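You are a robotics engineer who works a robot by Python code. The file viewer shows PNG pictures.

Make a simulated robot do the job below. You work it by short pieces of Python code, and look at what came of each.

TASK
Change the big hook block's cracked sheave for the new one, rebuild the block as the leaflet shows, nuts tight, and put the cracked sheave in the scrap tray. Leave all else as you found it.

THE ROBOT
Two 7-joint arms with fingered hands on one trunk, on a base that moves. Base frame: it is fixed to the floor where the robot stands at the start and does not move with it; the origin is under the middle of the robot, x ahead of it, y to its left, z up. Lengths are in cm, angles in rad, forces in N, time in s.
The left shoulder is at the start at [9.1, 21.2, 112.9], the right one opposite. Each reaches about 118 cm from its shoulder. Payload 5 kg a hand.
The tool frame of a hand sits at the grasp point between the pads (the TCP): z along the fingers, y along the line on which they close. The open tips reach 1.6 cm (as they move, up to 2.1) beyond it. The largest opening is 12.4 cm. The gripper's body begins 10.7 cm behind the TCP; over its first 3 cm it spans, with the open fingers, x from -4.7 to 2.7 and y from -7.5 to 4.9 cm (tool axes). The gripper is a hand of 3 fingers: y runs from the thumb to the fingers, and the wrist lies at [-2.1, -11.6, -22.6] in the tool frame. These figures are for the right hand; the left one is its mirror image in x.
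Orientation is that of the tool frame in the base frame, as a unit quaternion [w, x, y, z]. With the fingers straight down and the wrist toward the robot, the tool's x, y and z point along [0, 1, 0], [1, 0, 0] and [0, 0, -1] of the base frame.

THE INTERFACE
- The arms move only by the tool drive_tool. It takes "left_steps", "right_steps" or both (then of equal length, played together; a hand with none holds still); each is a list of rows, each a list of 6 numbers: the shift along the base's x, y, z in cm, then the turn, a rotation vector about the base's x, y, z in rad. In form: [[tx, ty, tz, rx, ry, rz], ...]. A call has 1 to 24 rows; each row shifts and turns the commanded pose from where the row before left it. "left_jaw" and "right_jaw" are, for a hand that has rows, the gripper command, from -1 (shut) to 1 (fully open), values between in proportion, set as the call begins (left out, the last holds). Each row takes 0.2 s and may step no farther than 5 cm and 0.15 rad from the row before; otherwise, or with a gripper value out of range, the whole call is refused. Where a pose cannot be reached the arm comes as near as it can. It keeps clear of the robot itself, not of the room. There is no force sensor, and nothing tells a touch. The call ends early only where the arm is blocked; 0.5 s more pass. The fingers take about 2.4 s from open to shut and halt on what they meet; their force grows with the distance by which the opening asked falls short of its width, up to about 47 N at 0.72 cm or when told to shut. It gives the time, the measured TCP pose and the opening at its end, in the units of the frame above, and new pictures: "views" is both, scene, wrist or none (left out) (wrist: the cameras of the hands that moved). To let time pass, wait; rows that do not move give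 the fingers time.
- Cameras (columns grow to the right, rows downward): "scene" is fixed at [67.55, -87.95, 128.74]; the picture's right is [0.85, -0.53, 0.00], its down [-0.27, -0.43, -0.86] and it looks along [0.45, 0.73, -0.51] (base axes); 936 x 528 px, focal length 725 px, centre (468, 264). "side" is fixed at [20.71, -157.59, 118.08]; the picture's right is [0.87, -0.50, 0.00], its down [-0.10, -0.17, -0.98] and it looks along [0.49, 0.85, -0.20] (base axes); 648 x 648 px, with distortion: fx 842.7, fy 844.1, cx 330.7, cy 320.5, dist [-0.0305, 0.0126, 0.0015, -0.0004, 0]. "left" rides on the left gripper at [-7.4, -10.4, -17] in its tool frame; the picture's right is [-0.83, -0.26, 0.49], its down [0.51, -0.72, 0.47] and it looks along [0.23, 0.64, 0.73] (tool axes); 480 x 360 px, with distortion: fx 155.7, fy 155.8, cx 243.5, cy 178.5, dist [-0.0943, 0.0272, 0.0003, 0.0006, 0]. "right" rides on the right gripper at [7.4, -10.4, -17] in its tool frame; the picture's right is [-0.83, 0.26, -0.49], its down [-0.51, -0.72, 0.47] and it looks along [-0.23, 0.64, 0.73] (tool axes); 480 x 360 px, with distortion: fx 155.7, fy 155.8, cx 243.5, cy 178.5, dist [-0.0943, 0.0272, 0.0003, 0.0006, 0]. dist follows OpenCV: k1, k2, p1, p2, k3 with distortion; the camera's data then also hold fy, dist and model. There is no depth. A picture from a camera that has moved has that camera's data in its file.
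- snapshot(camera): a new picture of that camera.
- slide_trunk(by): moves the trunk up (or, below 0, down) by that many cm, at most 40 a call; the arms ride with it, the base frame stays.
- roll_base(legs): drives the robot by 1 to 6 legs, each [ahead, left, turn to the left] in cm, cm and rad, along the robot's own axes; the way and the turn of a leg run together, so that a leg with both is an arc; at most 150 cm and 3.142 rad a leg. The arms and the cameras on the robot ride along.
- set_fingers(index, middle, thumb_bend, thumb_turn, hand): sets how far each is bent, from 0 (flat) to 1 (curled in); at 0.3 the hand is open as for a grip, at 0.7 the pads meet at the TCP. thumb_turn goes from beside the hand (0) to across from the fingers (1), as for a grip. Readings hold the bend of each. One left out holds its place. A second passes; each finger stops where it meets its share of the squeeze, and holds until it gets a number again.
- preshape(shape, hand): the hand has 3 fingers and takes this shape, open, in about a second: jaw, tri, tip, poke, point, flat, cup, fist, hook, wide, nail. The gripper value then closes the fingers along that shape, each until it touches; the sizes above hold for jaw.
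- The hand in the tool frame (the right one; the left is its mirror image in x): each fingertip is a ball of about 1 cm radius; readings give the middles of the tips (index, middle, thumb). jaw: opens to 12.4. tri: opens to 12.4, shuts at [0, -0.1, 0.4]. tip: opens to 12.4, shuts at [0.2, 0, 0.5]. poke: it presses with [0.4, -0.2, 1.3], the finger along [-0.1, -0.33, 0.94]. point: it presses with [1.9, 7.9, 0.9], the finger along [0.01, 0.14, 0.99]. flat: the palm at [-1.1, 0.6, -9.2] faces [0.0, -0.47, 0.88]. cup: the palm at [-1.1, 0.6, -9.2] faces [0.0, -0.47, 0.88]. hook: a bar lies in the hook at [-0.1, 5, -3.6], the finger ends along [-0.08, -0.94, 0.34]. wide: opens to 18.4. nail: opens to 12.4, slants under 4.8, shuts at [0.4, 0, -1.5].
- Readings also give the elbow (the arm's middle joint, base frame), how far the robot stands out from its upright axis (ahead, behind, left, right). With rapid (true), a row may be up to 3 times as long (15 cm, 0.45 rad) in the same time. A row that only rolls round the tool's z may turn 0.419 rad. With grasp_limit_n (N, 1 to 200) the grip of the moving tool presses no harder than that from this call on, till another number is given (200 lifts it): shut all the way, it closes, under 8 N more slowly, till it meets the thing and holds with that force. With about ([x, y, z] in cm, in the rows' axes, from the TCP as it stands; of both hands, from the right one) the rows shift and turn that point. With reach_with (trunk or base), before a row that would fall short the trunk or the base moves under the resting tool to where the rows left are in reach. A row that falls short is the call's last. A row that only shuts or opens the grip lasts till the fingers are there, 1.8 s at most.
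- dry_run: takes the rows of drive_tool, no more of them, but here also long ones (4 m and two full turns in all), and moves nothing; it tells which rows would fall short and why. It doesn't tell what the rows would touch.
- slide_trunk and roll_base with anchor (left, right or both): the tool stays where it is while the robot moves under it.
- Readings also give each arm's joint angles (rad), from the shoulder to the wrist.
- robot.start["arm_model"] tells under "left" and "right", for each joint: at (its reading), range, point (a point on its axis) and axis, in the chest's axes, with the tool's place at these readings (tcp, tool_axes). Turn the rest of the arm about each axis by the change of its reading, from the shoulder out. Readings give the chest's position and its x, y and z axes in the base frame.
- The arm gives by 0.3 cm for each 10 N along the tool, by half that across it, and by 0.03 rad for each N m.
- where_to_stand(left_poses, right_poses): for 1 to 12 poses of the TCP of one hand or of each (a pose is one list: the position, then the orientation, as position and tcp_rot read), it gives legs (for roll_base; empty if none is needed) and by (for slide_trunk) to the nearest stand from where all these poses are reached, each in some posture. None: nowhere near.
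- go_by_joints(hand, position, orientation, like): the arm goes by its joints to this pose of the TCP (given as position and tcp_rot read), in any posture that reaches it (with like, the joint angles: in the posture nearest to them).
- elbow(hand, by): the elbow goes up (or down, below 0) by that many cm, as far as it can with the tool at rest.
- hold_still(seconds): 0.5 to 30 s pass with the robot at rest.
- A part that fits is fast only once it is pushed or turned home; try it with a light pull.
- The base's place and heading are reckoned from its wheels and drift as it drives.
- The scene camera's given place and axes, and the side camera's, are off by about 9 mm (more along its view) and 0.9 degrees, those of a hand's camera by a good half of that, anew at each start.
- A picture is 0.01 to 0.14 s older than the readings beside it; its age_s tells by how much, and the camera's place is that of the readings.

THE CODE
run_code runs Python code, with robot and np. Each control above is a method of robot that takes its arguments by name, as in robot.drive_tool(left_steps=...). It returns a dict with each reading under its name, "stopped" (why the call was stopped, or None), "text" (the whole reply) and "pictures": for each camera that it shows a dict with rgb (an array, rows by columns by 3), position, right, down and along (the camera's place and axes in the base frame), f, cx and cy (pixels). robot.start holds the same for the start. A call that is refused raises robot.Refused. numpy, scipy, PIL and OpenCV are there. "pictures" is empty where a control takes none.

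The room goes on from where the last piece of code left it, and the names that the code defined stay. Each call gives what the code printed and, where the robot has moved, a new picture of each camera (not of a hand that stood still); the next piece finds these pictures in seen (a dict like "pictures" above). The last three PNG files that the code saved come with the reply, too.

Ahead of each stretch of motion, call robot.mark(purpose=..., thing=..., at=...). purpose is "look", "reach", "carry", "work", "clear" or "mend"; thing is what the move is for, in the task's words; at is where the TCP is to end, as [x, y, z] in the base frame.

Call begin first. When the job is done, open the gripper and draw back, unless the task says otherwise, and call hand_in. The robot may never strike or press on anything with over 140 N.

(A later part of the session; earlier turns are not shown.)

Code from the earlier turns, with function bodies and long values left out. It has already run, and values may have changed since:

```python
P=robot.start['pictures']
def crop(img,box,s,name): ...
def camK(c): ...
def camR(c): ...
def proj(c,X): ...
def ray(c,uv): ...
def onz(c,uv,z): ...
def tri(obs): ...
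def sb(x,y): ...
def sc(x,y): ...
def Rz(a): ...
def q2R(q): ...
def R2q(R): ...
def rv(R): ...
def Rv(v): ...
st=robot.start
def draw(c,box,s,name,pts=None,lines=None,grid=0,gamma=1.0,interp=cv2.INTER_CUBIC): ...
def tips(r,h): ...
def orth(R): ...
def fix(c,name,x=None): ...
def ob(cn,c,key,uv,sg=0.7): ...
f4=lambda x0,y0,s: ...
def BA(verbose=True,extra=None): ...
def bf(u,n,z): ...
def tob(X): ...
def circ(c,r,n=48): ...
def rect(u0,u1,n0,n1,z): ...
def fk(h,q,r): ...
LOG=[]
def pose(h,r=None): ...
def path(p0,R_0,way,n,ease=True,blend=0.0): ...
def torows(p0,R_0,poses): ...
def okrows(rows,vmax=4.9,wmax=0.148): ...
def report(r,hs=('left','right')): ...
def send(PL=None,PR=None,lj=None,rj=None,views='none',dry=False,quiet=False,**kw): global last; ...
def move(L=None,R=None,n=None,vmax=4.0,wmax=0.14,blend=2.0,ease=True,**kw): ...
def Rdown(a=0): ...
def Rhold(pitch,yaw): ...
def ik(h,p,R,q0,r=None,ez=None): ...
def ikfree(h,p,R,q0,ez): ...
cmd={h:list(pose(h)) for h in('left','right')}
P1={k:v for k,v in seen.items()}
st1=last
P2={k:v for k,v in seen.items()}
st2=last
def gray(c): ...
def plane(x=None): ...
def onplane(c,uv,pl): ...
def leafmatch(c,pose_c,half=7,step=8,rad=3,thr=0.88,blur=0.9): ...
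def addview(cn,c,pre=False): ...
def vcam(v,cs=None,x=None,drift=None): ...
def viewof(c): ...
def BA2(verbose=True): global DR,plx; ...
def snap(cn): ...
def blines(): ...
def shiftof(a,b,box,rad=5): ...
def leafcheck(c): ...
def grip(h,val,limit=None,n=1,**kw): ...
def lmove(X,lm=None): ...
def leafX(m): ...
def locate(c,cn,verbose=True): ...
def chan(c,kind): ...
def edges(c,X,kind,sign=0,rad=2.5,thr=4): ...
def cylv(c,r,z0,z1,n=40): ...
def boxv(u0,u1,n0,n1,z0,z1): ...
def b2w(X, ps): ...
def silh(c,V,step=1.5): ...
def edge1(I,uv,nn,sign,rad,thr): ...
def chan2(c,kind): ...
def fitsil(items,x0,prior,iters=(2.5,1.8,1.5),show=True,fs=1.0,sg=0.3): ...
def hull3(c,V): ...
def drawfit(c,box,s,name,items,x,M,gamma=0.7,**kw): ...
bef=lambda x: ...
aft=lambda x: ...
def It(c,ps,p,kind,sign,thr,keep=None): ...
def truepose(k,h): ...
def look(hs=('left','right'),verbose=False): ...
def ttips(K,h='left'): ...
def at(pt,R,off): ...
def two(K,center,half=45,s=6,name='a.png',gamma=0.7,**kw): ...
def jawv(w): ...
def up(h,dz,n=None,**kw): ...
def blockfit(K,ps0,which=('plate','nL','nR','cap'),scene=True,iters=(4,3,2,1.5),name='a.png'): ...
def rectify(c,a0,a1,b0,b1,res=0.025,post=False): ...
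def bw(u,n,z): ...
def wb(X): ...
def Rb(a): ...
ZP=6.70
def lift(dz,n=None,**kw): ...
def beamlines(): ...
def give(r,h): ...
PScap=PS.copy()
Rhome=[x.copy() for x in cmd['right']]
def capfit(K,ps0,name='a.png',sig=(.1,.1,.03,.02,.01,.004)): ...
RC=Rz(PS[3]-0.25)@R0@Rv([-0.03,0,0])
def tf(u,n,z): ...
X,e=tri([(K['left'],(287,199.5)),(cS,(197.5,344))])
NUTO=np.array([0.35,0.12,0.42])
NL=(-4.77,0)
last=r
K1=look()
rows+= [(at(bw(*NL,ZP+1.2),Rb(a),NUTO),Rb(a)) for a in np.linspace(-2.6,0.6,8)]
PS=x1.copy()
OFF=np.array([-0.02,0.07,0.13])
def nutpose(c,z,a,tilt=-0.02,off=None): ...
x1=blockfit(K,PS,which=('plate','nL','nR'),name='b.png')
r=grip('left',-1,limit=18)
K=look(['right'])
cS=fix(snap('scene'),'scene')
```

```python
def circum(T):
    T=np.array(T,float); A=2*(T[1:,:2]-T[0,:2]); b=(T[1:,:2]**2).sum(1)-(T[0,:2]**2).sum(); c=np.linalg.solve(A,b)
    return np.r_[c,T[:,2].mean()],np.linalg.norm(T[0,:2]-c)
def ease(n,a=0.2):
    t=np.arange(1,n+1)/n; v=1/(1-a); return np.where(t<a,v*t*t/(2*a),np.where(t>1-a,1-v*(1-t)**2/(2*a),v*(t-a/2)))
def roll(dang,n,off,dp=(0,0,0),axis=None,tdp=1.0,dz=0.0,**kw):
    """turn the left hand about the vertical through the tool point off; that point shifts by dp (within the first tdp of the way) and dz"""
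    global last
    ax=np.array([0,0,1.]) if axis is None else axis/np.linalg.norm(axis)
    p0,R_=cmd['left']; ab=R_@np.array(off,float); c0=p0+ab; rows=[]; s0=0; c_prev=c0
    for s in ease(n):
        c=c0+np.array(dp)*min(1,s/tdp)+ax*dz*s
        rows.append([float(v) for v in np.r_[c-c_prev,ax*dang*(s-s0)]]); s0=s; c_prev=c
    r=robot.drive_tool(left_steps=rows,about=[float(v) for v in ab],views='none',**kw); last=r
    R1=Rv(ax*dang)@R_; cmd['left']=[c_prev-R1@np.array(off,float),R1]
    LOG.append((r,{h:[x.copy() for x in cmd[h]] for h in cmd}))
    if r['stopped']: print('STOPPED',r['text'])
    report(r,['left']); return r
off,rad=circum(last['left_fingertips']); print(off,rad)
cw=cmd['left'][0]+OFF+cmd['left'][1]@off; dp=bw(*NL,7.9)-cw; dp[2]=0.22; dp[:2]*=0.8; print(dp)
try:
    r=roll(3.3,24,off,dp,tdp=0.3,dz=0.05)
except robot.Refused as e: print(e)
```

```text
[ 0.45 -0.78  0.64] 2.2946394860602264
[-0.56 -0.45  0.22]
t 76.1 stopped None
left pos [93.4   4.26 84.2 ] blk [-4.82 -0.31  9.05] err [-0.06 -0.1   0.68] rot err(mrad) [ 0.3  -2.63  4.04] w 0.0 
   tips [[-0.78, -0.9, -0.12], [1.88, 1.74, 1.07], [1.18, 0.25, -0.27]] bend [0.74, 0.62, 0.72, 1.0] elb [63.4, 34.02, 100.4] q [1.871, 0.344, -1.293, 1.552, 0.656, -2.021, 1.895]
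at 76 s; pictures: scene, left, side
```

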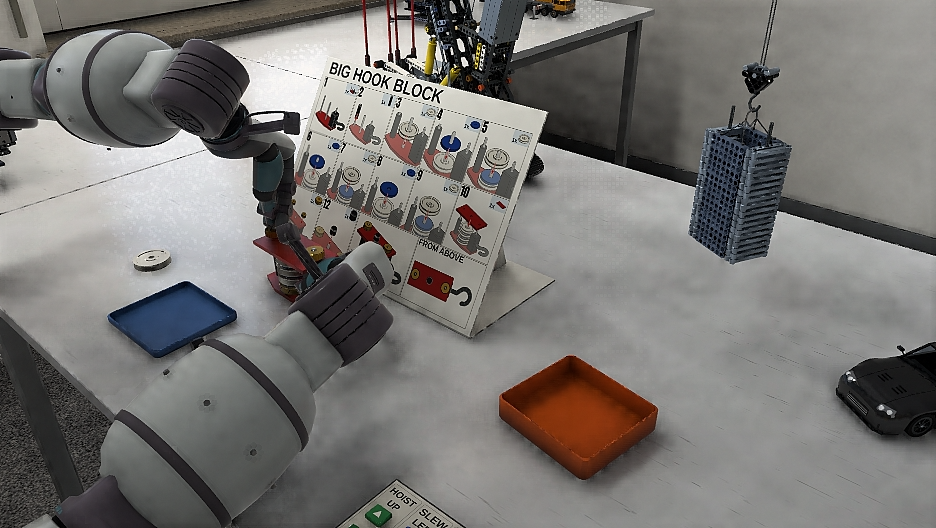

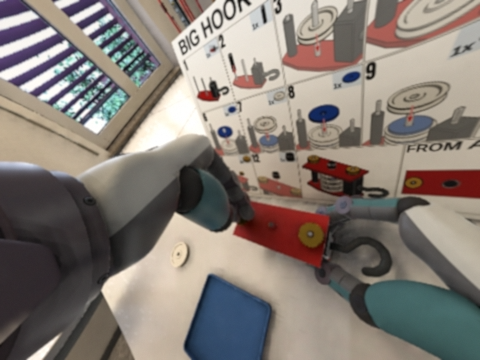

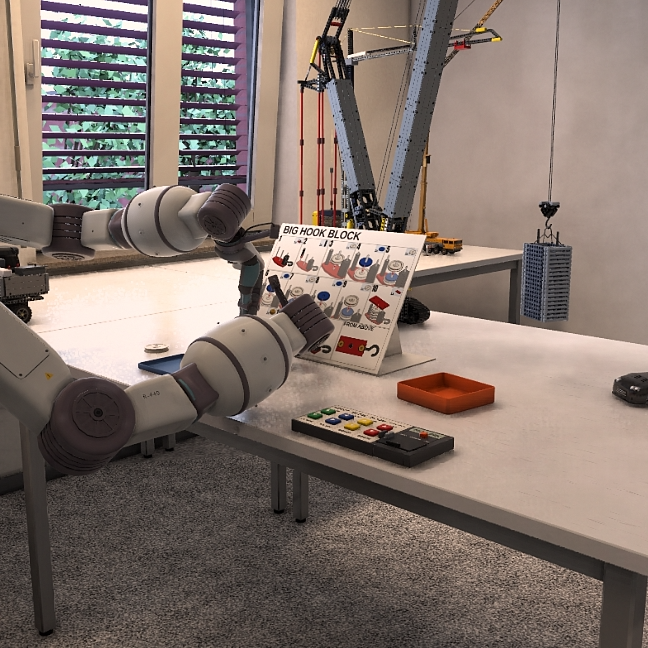

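```python
robot.mark(purpose='mend',thing='left nut (let go)',at=list(cmd['left'][0]+[0,0,2.2]))
r=up('left',2.2,n=5,lj=jawv(3.5))
K=look(); PS=blockfit(K,PS,which=('plate','nL','nR'),name='b.png'); print(wb(ttips(K)))
K['scene']=fix(snap('scene'),'scene')
two(K,bw(-4.77,0,8),half=25,s=10,pts=ttips(K),lines=[circ(bw(*NL,8.03),1.27)],gamma=0.6)
```

```text
t 77.5 stopped None
left pos [93.31  4.4  85.73] blk [-4.98 -0.36 10.58] err [-0.15  0.04  0.01] rot err(mrad) [ 2.2  -3.23  2.13] w 3.63 
   tips [[-0.92, 2.68, 0.52], [1.63, 2.74, 0.46], [-0.04, -2.98, 0.25]] bend [0.59, 0.59, 0.58, 1.0] elb [64.13, 34.71, 103.47] q [1.948, 0.361, -1.363, 1.562, 0.747, -2.002, 1.936]
left true [-4.86 -0.25 10.67] minus cmd (u,n,z) [ 0.04 -0.03  0.1 ] rot [ 0.49 -1.3   3.33] n 281
right true [ 5.07 -1.38  3.58] minus cmd (u,n,z) [ 0.03 -0.1   0.08] rot [-0.74  4.35  0.02] n 287
n [133, 10, 46, 55, 11, 33, 49, 7, 21] med 0.2212565465702267
pose [94.003, -0.634, 75.241, 0.292, 0.035, 0.003] [0.03, 0.02, 0.011, 0.001, 0.005, 0.002]
[[-5.85  3.92  9.95]
 [-7.9   2.42 10.07]
 [-3.08 -1.08 10.31]]
at 78 s; pictures: scene, right, left, side, b.png, a.png
```

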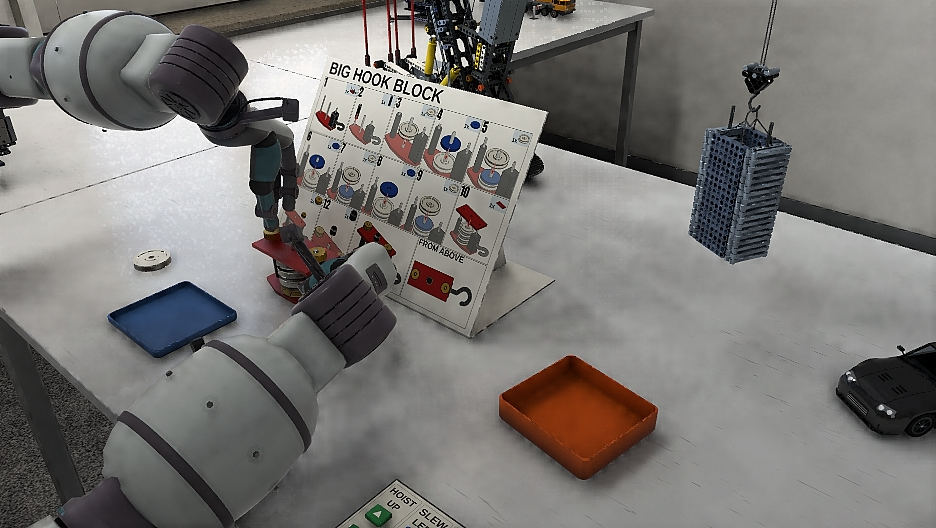

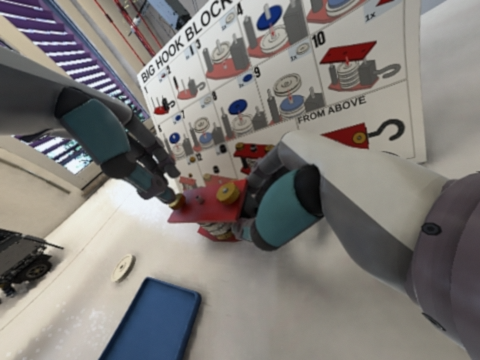

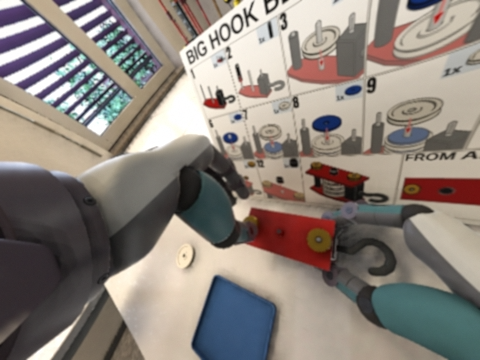

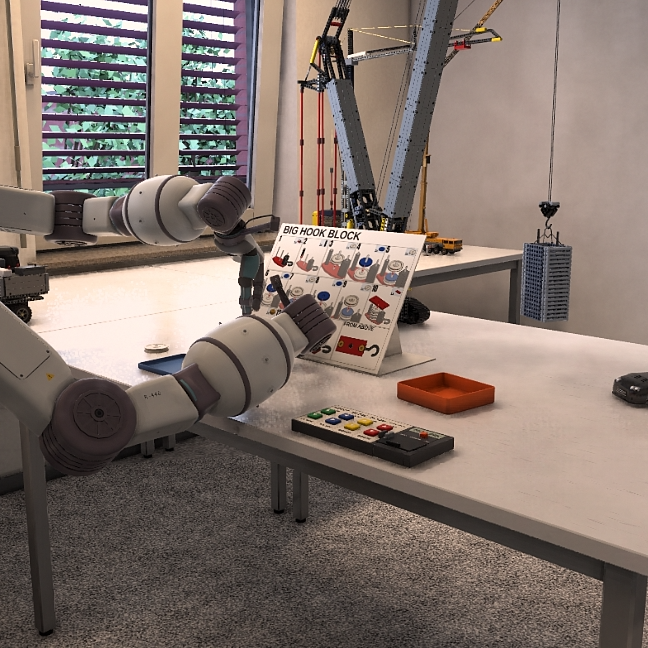

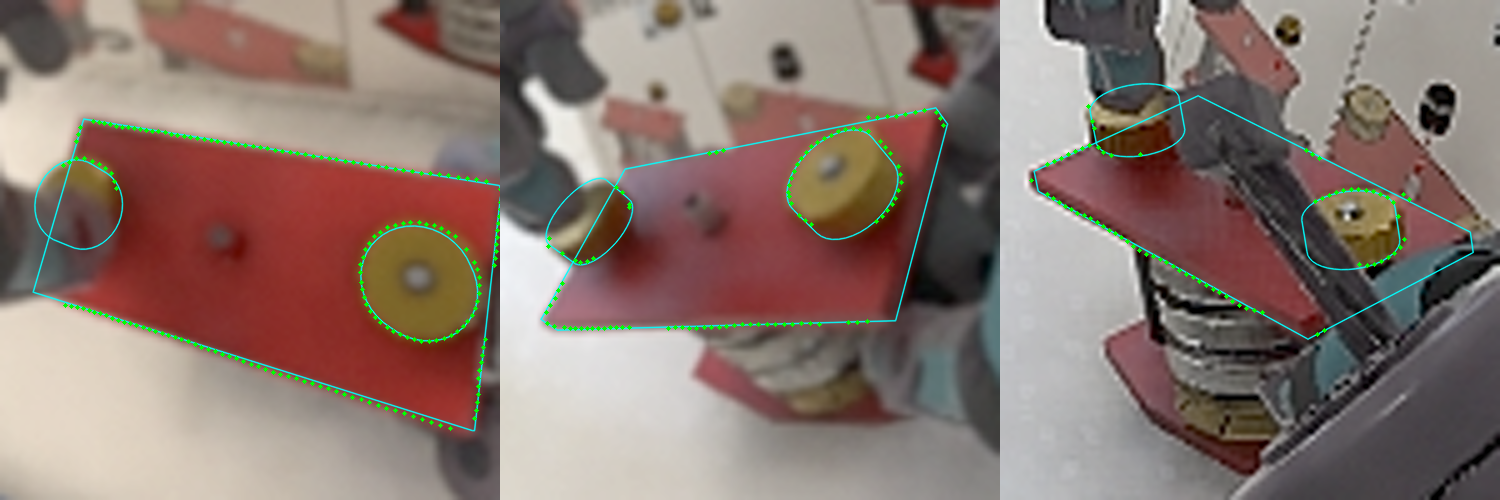

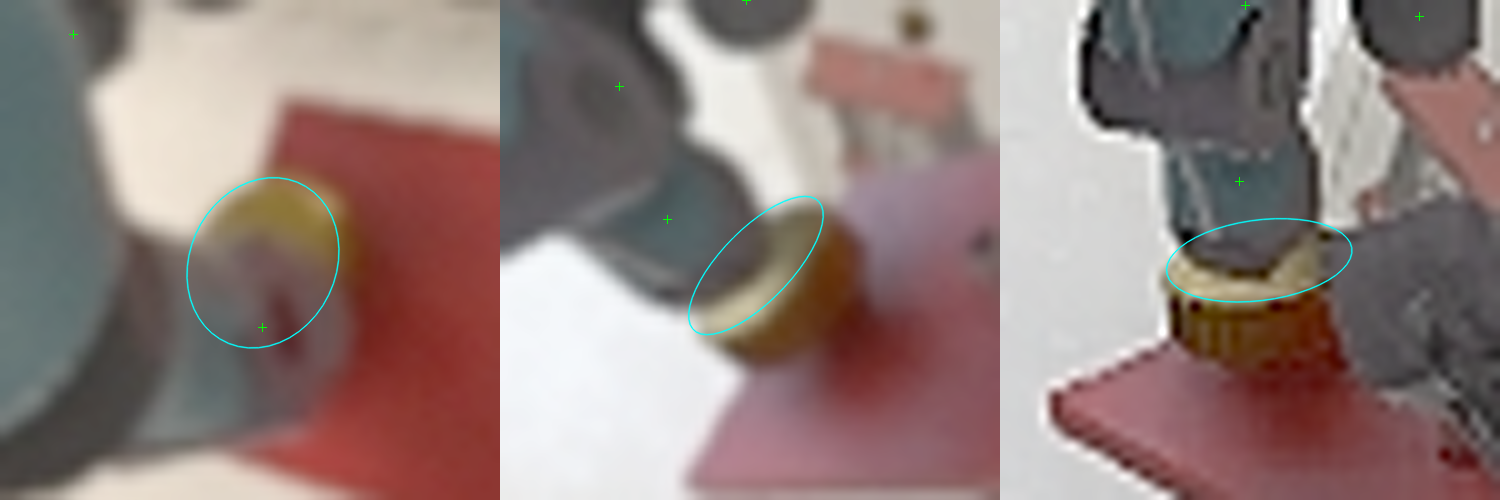

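```python
NO=np.array([-.42,-0.05,-1.5])
robot.mark(purpose='mend',thing='left nut (grip again)',at=list(nutpose(NL,ZP+0.9,-1.1,-0.03,NO)[0]))
Rpress=[Rhome[0]-[0,0,0.35],Rhome[1]]
r=move(L=[(nutpose(NL,ZP+4.6,-0.3)[0]+[-1.2,0,0],Rb(-0.3))],R=[tuple(Rpress)],quiet=True)
r=robot.preshape(shape='nail',hand='left'); last=r
PSn=PS.copy(); PS=np.r_[PS[0]-0.1,PS[1]-.02,75.17,PS[3],0.01,0]
r=move(L=[nutpose(NL,ZP+3.4,-1.1,-0.03,NO)],lj=jawv(3.5),n=10)
K=look(); PS=blockfit(K,PS,which=('plate','nL','nR'),name='b.png'); print(wb(ttips(K)))
K['scene']=fix(snap('scene'),'scene'); Kn0=K
two(K,bw(-4.77,0,8),half=25,s=10,pts=ttips(K),lines=[circ(bw(*NL,8.03),1.27)],gamma=0.6)
```

```text
t 83.4 stopped None
left pos [92.66  4.27 83.77] blk [-5.05 -1.01  8.62] err [-0.18  0.23  0.12] rot err(mrad) [-2.03 -3.85  4.36] w 3.4 
   tips [[-0.38, 2.64, -1.53], [1.27, -0.41, -5.68], [-0.26, -2.75, -1.58]] bend [0.71, 0.93, 0.5, 1.0] elb [57.5, 49.23, 106.8] q [2.004, 0.693, -1.494, 1.672, 1.295, -0.887, 0.22]
left true [-4.9  -1.07  8.51] minus cmd (u,n,z) [-0.12 -0.15  0.01] rot [-2.25 -5.32  4.73] n 84
right true [ 4.96 -1.16  3.33] minus cmd (u,n,z) [-0.08  0.12  0.19] rot [ 0.63 -3.16 -1.41] n 272
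n [81, 17, 8, 67, 20, 32, 52, 19, 24] med 0.20898524991046666
pose [94.073, -0.447, 75.094, 0.257, 0.014, 0.003] [0.028, 0.025, 0.012, 0.002, 0.004, 0.002]
[[-2.35  0.84 10.18]
 [-5.95  0.73 14.21]
 [-7.11 -1.69 10.03]]
at 83 s; pictures: scene, left, side, b.png, a.png
```

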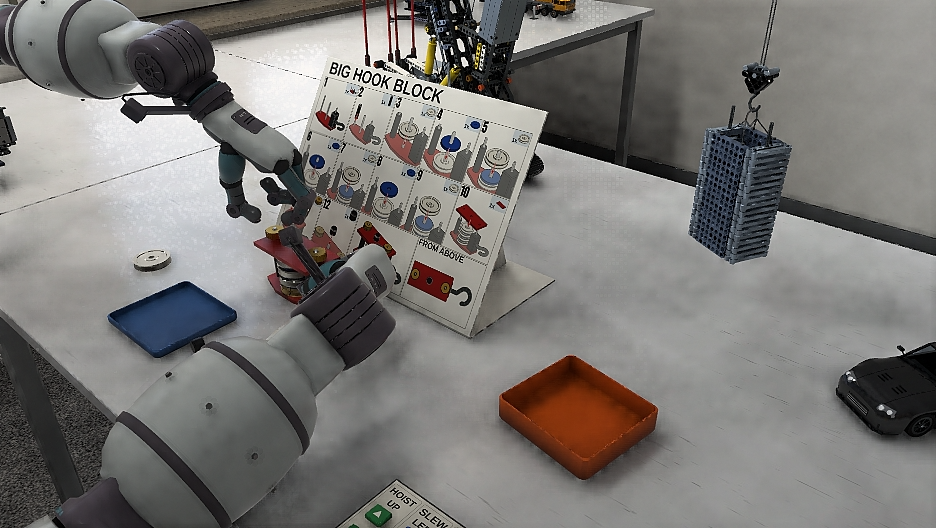

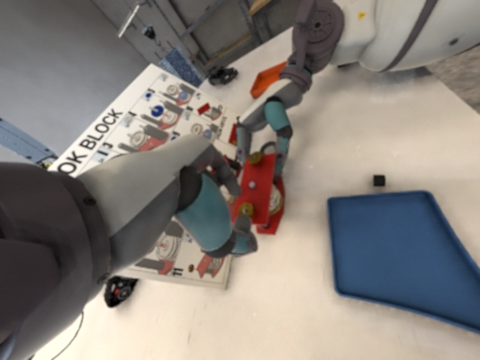

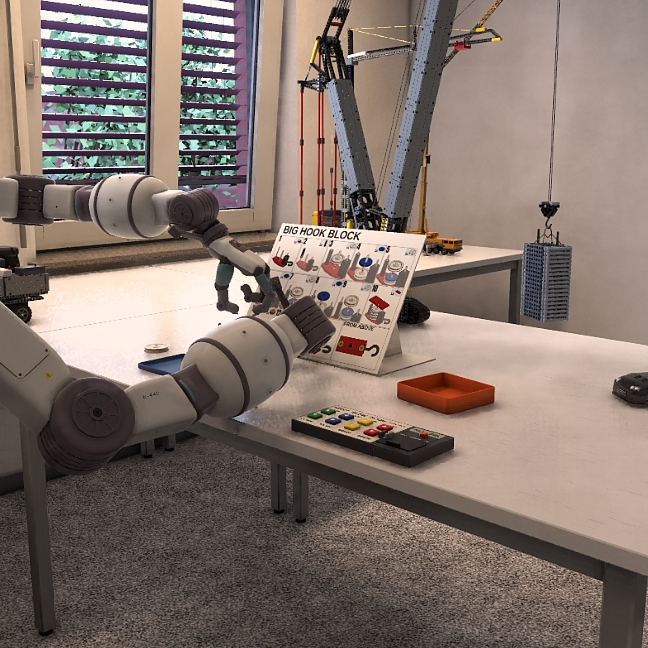

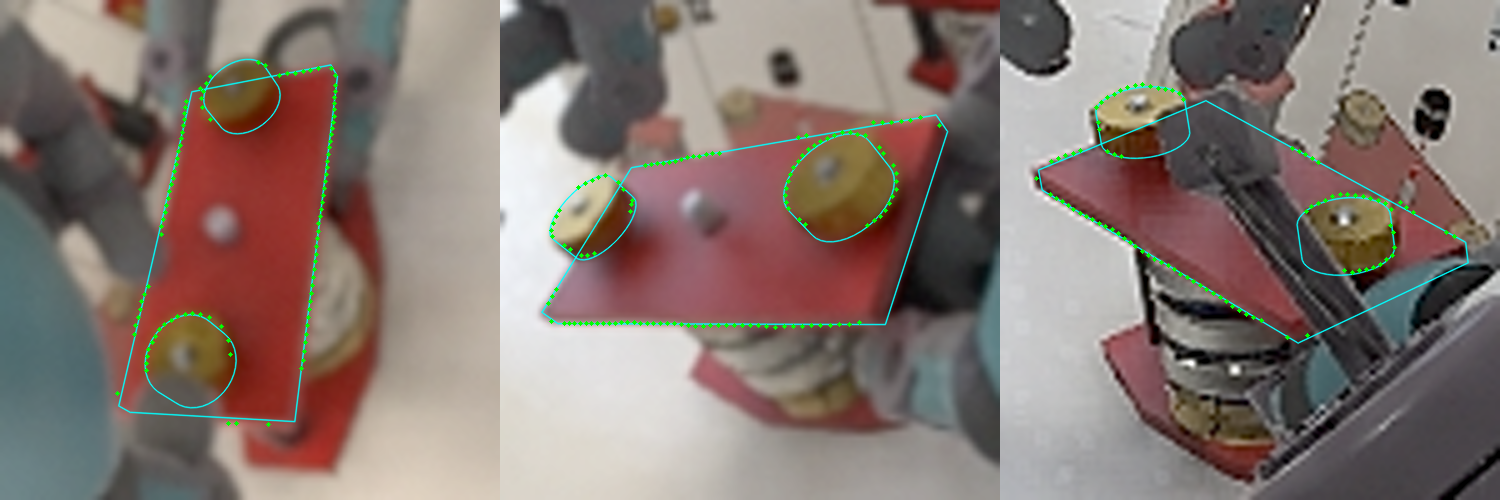

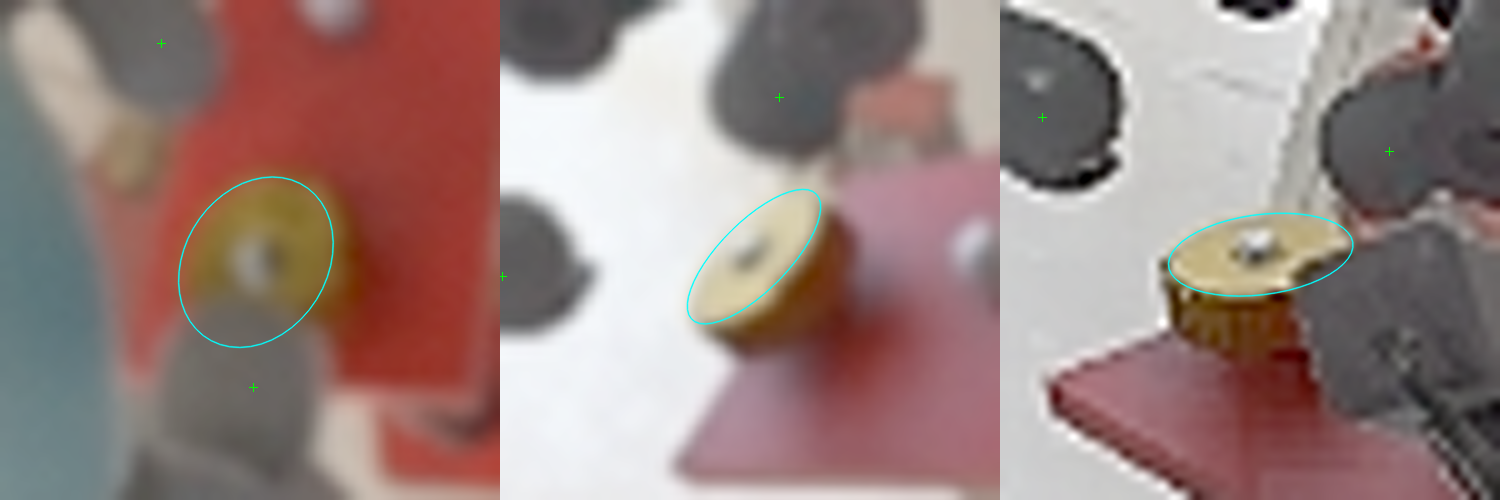

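```python
def servo(K,target,off,R=None,h='left'):
    """command that brings the tool point off to target, from the pose measured in K"""
    p,Rt=K[h]['tp']; e=p-cmd[h][0]; R=cmd[h][1] if R is None else R
    return (np.array(target)-R@np.array(off)-e,R)
NO=np.array([-.36,-0.05,-1.5])
R_=Rb(-1.1)@Rv([-0.01,0,0])
w=servo(K,bw(*NL,ZP+1.12),NO,R_); w=(w[0]+np.array([0,-0.08,-0.08]),w[1])
r=move(L=[(w[0]+[0,0,1.6],R_),w],n=6,blend=0.4); print(wb(tips(last,'left')))
robot.mark(purpose='work',thing='left nut (unscrew)',at=list(cmd['left'][0]))
r=grip('left',jawv(1.6),limit=28)
K=look(); print(wb(ttips(K))); K['scene']=fix(snap('scene'),'scene'); Kn1=K
two(K,bw(-4.77,0,8),half=25,s=10,pts=ttips(K),lines=[circ(bw(*NL,8.03),1.27)],gamma=0.6)
```

```text
t 85.1 stopped None
left pos [93.02  4.29 81.63] blk [-4.96 -0.67  6.48] err [-0.25  0.12  0.29] rot err(mrad) [-4.52  0.13 -2.28] w 3.49 
   tips [[-0.4, 2.73, -1.4], [1.27, -0.41, -5.68], [-0.26, -2.75, -1.58]] bend [0.7, 0.93, 0.5, 1.0] elb [57.84, 48.29, 106.18] q [1.995, 0.677, -1.515, 1.632, 1.337, -0.871, 0.143]
[[-2.27  1.15  7.96]
 [-5.88  1.21 12.19]
 [-7.23 -1.2   8.06]]
t 86.4 stopped None
left pos [93.1   4.25 81.67] blk [-4.9  -0.6   6.52] err [-0.17  0.08  0.33] rot err(mrad) [-4.52  0.13 -2.28] w 2.25 
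   tips [[-0.51, 2.08, -1.35], [1.28, -0.54, -5.7], [-0.22, -2.42, -1.44]] bend [0.72, 0.93, 0.5, 1.0] elb [57.84, 48.29, 106.18] q [1.995, 0.677, -1.515, 1.632, 1.337, -0.871, 0.145]
left true [-4.79 -0.59  6.58] minus cmd (u,n,z) [-0.02 -0.13  0.39] rot [-3.9  -2.3  -1.62] n 109
right true [ 4.99 -1.16  3.34] minus cmd (u,n,z) [-0.05  0.12  0.19] rot [-1.27 -3.81 -3.52] n 273
[[-2.64  0.84  7.99]
 [-5.84  1.23 12.3 ]
 [-6.78 -0.94  8.02]]
at 86 s; pictures: scene, left, side, a.png
```

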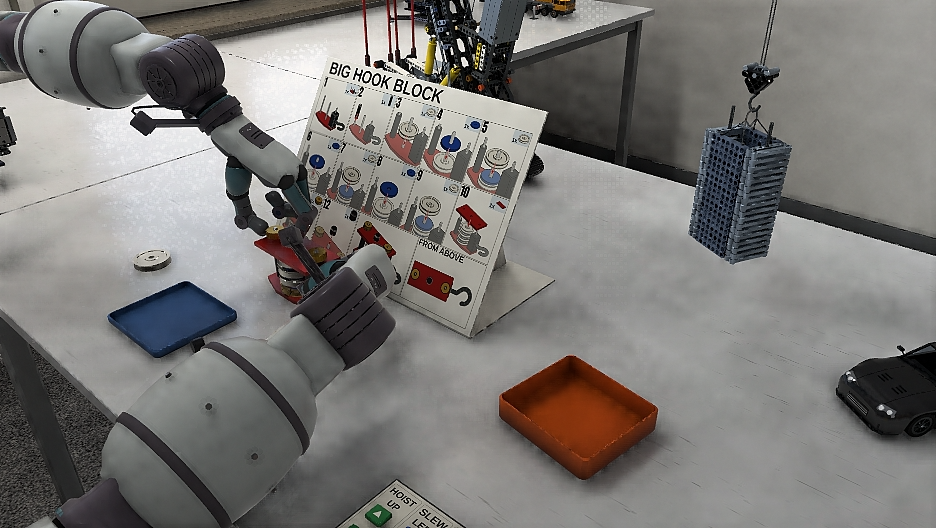

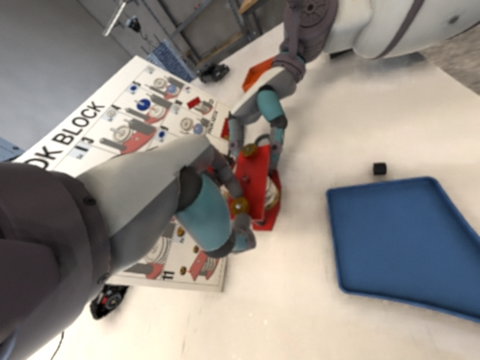

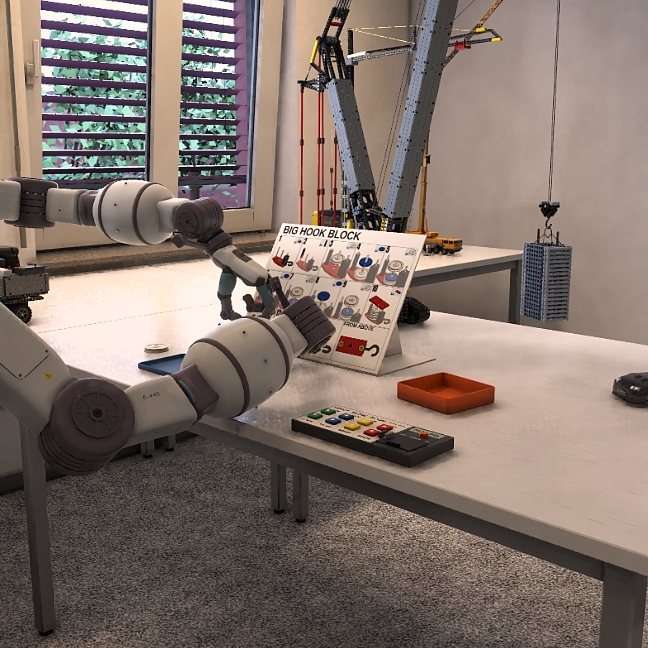

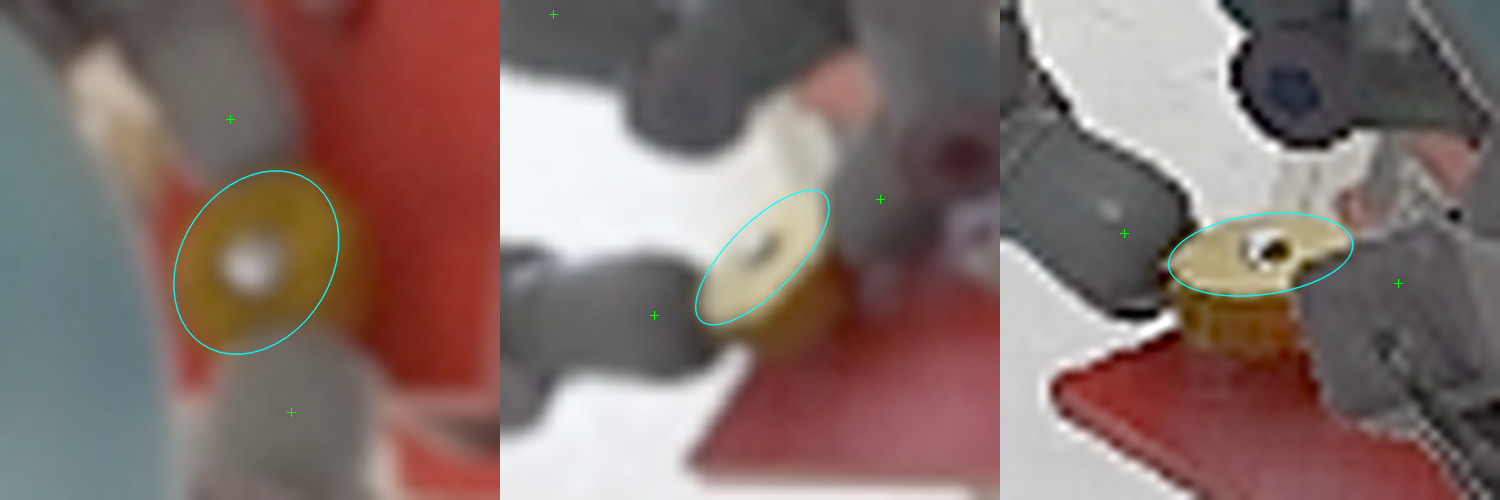

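```python
r=move(L=[(cmd['left'][0]+[0,0,-0.3],cmd['left'][1])],n=3,lj=jawv(3.0),ease=False)
K=look(); print(wb(ttips(K))); K['scene']=fix(snap('scene'),'scene')
two(K,bw(-3,0,8),half=35,s=8,pts=ttips(K),lines=[circ(bw(*NL,8.03),1.27)],gamma=0.6)
```

```text
t 87.7 stopped None
left pos [93.07  4.34 81.32] blk [-4.99 -0.6   6.17] err [-0.2   0.17  0.28] rot err(mrad) [-4.52  0.13 -2.28] w 2.99 
   tips [[-0.45, 2.43, -1.46], [1.31, -0.39, -5.6], [-0.29, -2.56, -1.7]] bend [0.71, 0.93, 0.5, 1.0] elb [58.17, 48.12, 106.0] q [1.99, 0.677, -1.515, 1.63, 1.335, -0.866, 0.141]
left true [-4.99 -0.46  6.22] minus cmd (u,n,z) [-0.21  0.    0.33] rot [-2.52 -1.79 -0.62] n 114
right true [ 4.97 -1.16  3.34] minus cmd (u,n,z) [-0.07  0.12  0.19] rot [-1.19 -3.81 -3.44] n 271
[[-2.55  1.17  7.75]
 [-5.91  1.44 11.85]
 [-7.07 -0.95  7.92]]
at 88 s; pictures: scene, left, side, a.png
```

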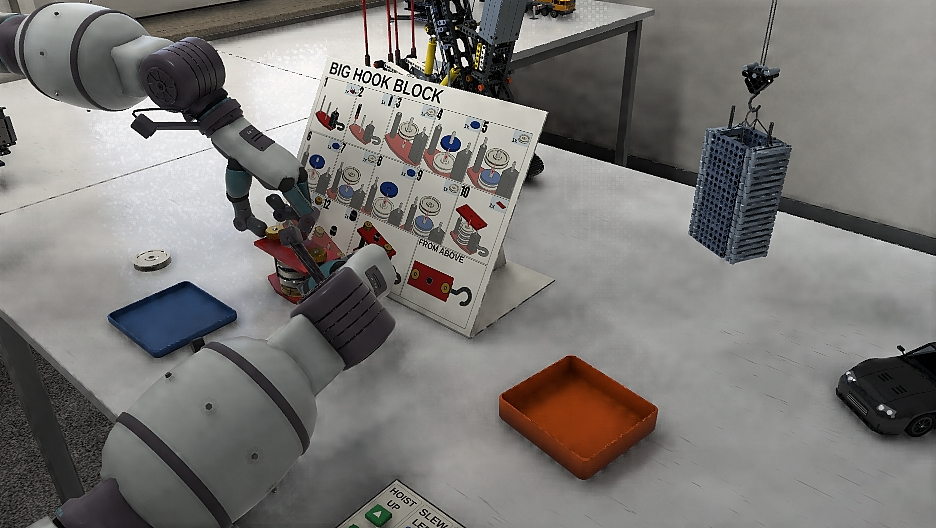

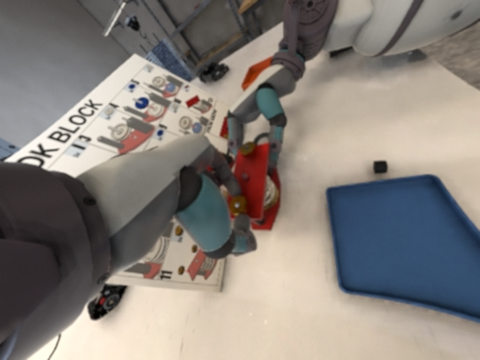

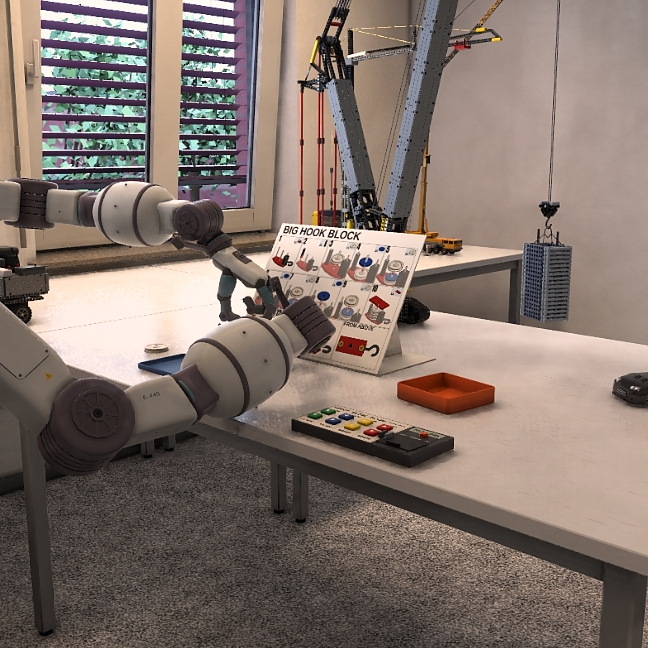

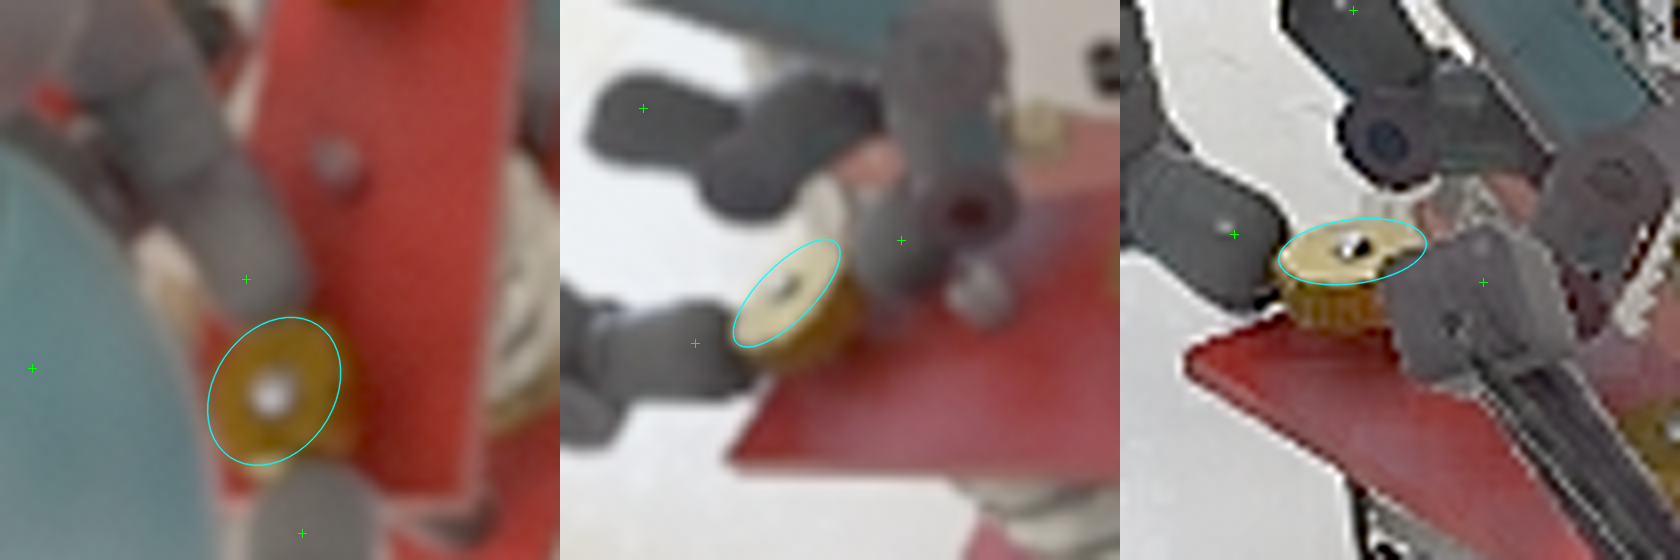

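```python
r=move(L=[(cmd['left'][0]+[0,0,-0.3],cmd['left'][1])],n=2,ease=False)
K=look(); print(wb(ttips(K))); K['scene']=fix(snap('scene'),'scene')
two(K,bw(-3,0,8),half=35,s=8,pts=ttips(K),lines=[circ(bw(*NL,8.03),1.27)],gamma=0.6)
```

```text
t 88.2 stopped None
left pos [93.18  4.33 81.24] blk [-4.95 -0.5   6.09] err [-0.09  0.16  0.5 ] rot err(mrad) [-5.68 -2.45 -2.29] w 3.06 
   tips [[-0.56, 2.47, -1.67], [1.31, -0.39, -5.6], [-0.29, -2.56, -1.7]] bend [0.72, 0.93, 0.5, 1.0] elb [58.28, 48.44, 106.0] q [1.986, 0.677, -1.513, 1.628, 1.332, -0.862, 0.141]
left true [-4.92 -0.25  6.19] minus cmd (u,n,z) [-0.14  0.21  0.6 ] rot [-3.51 -4.33 -0.9 ] n 116
right true [ 4.96 -1.17  3.34] minus cmd (u,n,z) [-0.08  0.11  0.19] rot [-1.22 -3.86 -3.47] n 271
[[-2.41  1.29  7.93]
 [-5.86  1.64 11.82]
 [-7.02 -0.74  7.88]]
at 88 s; pictures: scene, side, a.png
```

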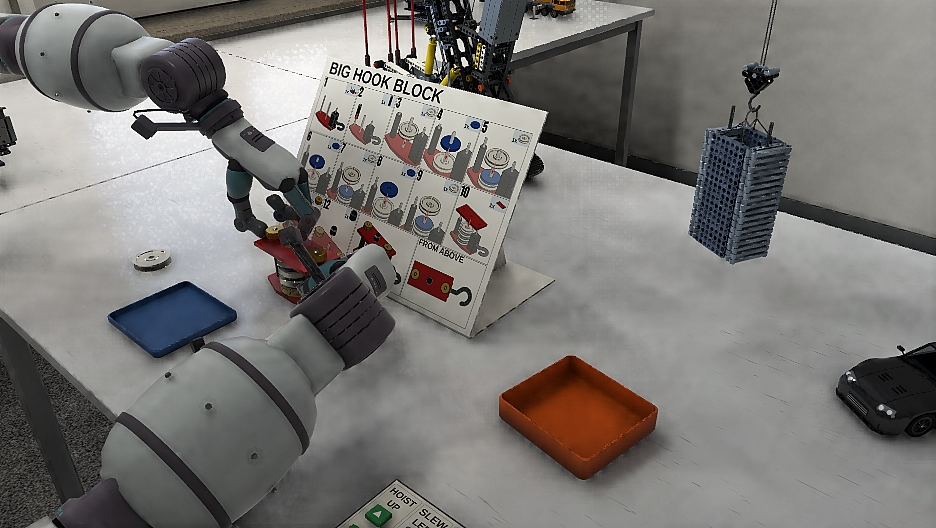

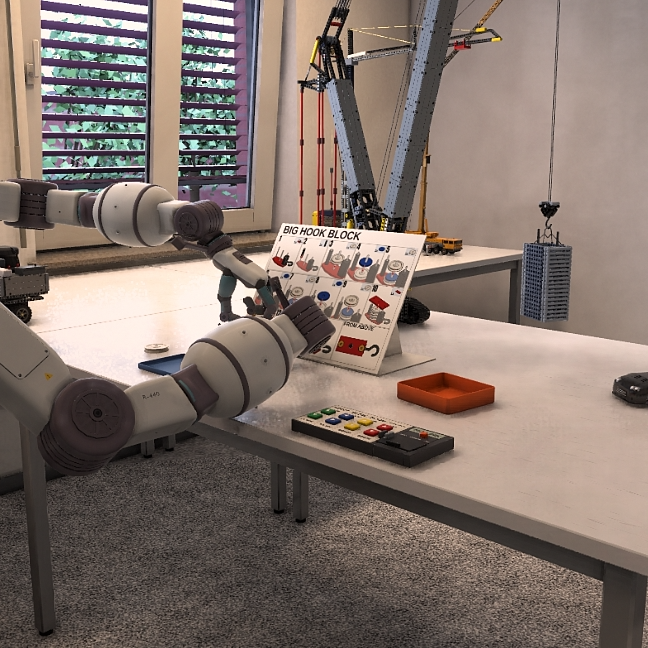

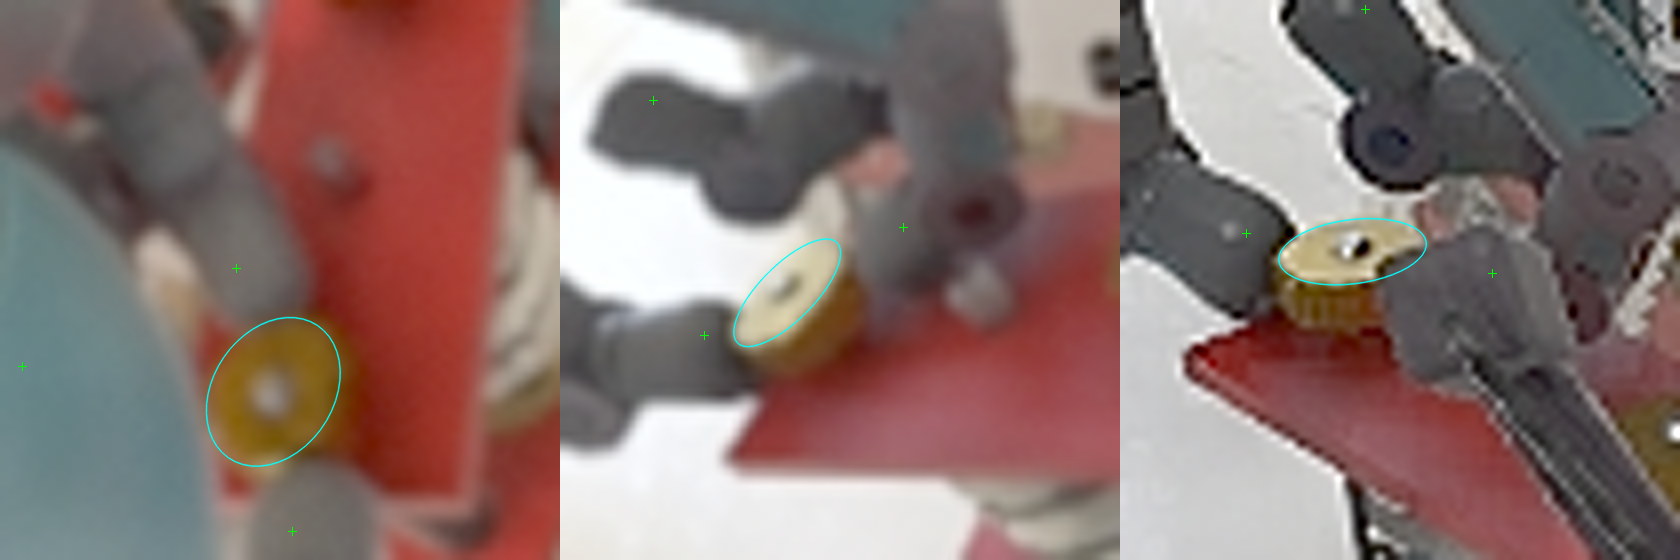

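```python
MNT={'left':[],'right':[]}
def snap(cn):
    r=robot.snapshot(camera=cn); c=dict(r['pictures'][cn]); c['r']=r
    if cn in MNT:
        p,R=pose(cn,r); MNT[cn].append((R.T@(c['position']-p),R.T@orth(camR(c)).T))
    return c
def mount(h):
    return np.mean([m[0] for m in MNT[h]],0),orth(np.mean([m[1] for m in MNT[h]],0))
def truepose(k,h):
    v=k['view']; c0=v['c']; t,Q=mount(h); R=orth(camR(c0)).T@Q.T; p=c0['position']-R@t
    c=fix(c0,v['cn']); piv=c['position']+20*camR(c)[2]; dR=Rv(v['x'][3:])
    return piv+dR@(p-piv)+v['x'][:3],dR@R
for h,PP,ss in [(h,PP,ss) for h in MNT for PP,ss in((P,st),(P1,st1),(P2,st2))]:
    c=PP[h]; p,R=pose(h,ss); MNT[h].append((R.T@(c['position']-p),R.T@orth(camR(c)).T))
r=move(L=[(cmd['left'][0]+[0,0,0.28],cmd['left'][1])],n=2,ease=False,quiet=True)
r=grip('left',jawv(1.5),limit=30)
K=look(); print(wb(ttips(K))); print([np.round(m[0],2) for m in MNT['left']])
K['scene']=fix(snap('scene'),'scene'); Kn1=K
two(K,bw(-4.77,0,8),half=25,s=10,pts=ttips(K),lines=[circ(bw(*NL,8.03),1.27)],gamma=0.6)
```

```text
t 90.1 stopped None
left pos [93.1   4.33 81.29] blk [-4.98 -0.58  6.14] err [-0.17  0.16  0.27] rot err(mrad) [-5.68 -2.45 -2.29] w 2.42 
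   tips [[-0.48, 2.14, -1.42], [1.32, -0.5, -5.78], [-0.17, -2.45, -1.54]] bend [0.72, 0.93, 0.5, 1.0] elb [58.37, 48.4, 105.96] q [1.988, 0.677, -1.511, 1.63, 1.333, -0.866, 0.141]
Traceback (most recent call last):
  File "code56", line 18, in <module>
    K=look(); print(wb(ttips(K))); print([np.round(m[0],2) for m in MNT['left']])
  File "code21", line 12, in look
    k=locate(snap(h),h,verbose); out[h]=k
             ~~~~^^^
  File "code56", line 6, in snap
    p,R=pose(cn,r); MNT[cn].append((R.T@(c['position']-p),R.T@orth(camR(c)).T))
        ~~~~^^^^^^
  File "code8", line 18, in pose
    r=r or last; return np.array(r[h+'_position'],float),q2R(r[h+'_tcp_rot'])
                                 ~^^^^^^^^^^^^^^^
KeyError: 'left_position'
at 90 s; pictures: scene, left, side
```

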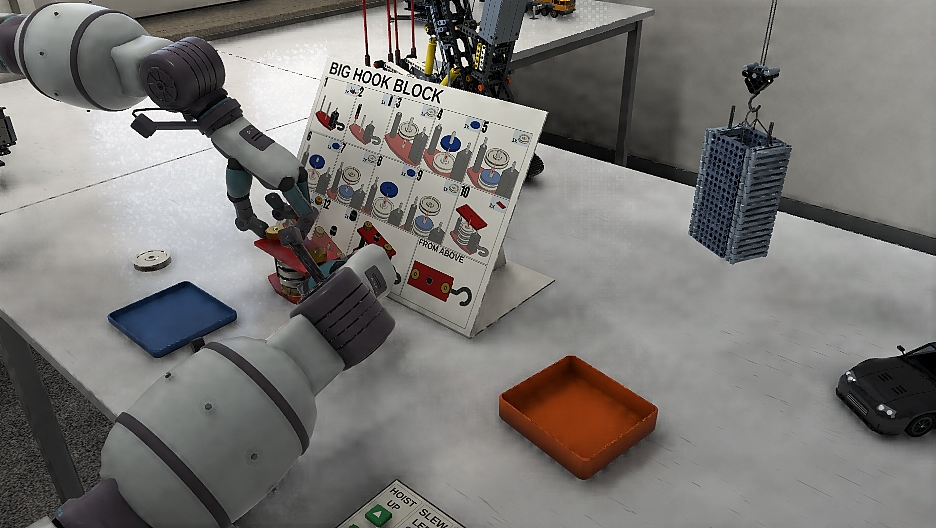

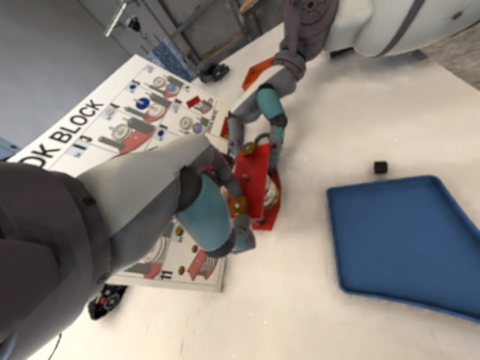

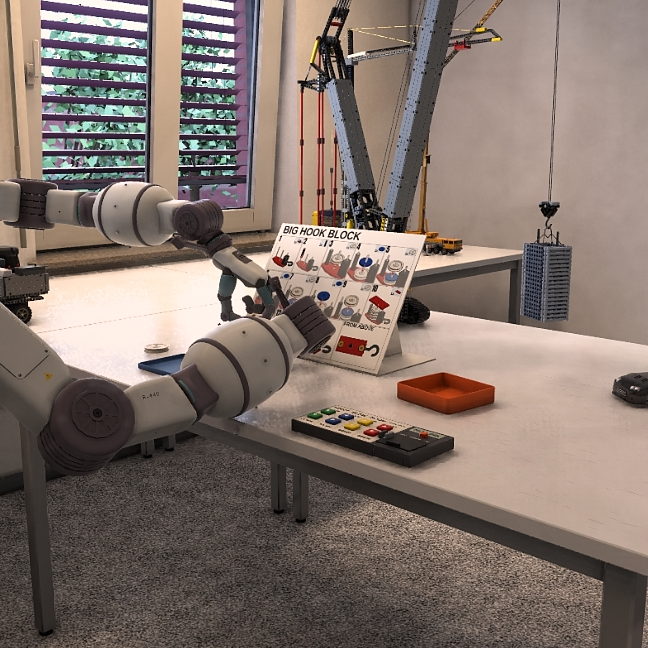

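```python
def snap(cn):
    c=dict(robot.snapshot(camera=cn)['pictures'][cn])
    if cn in MNT:
        p,R=pose(cn); MNT[cn].append((R.T@(c['position']-p),R.T@orth(camR(c)).T))
    return c
K=look(); print(wb(ttips(K))); print([np.round(m[0],2) for m in MNT['left']],[np.round(m[0],2) for m in MNT['right']])
K['scene']=fix(snap('scene'),'scene'); Kn1=K
two(K,bw(-4.77,0,8),half=25,s=10,pts=ttips(K),lines=[circ(bw(*NL,8.03),1.27)],gamma=0.6)
```

```text
left true [-4.92 -0.56  6.21] minus cmd (u,n,z) [-0.14 -0.1   0.34] rot [-6.89 -3.76 -0.12] n 111
right true [ 5.07 -1.27  3.42] minus cmd (u,n,z) [0.03 0.01 0.28] rot [ 0.34 -0.38 -3.14] n 272
[[-2.73  0.91  7.71]
 [-5.97  1.29 12.02]
 [-6.96 -0.89  7.75]]
[array([ -7.22, -10.44, -17.18]), array([ -7.45, -10.32, -17.07]), array([ -7.41, -10.43, -17.06]), array([ -7.36, -10.4 , -17.17])] [array([  7.39, -10.34, -16.99]), array([  7.23, -10.38, -17.06]), array([  7.34, -10.31, -17.09]), array([  7.37, -10.39, -17.23])]
at 90 s; pictures: a.png
```

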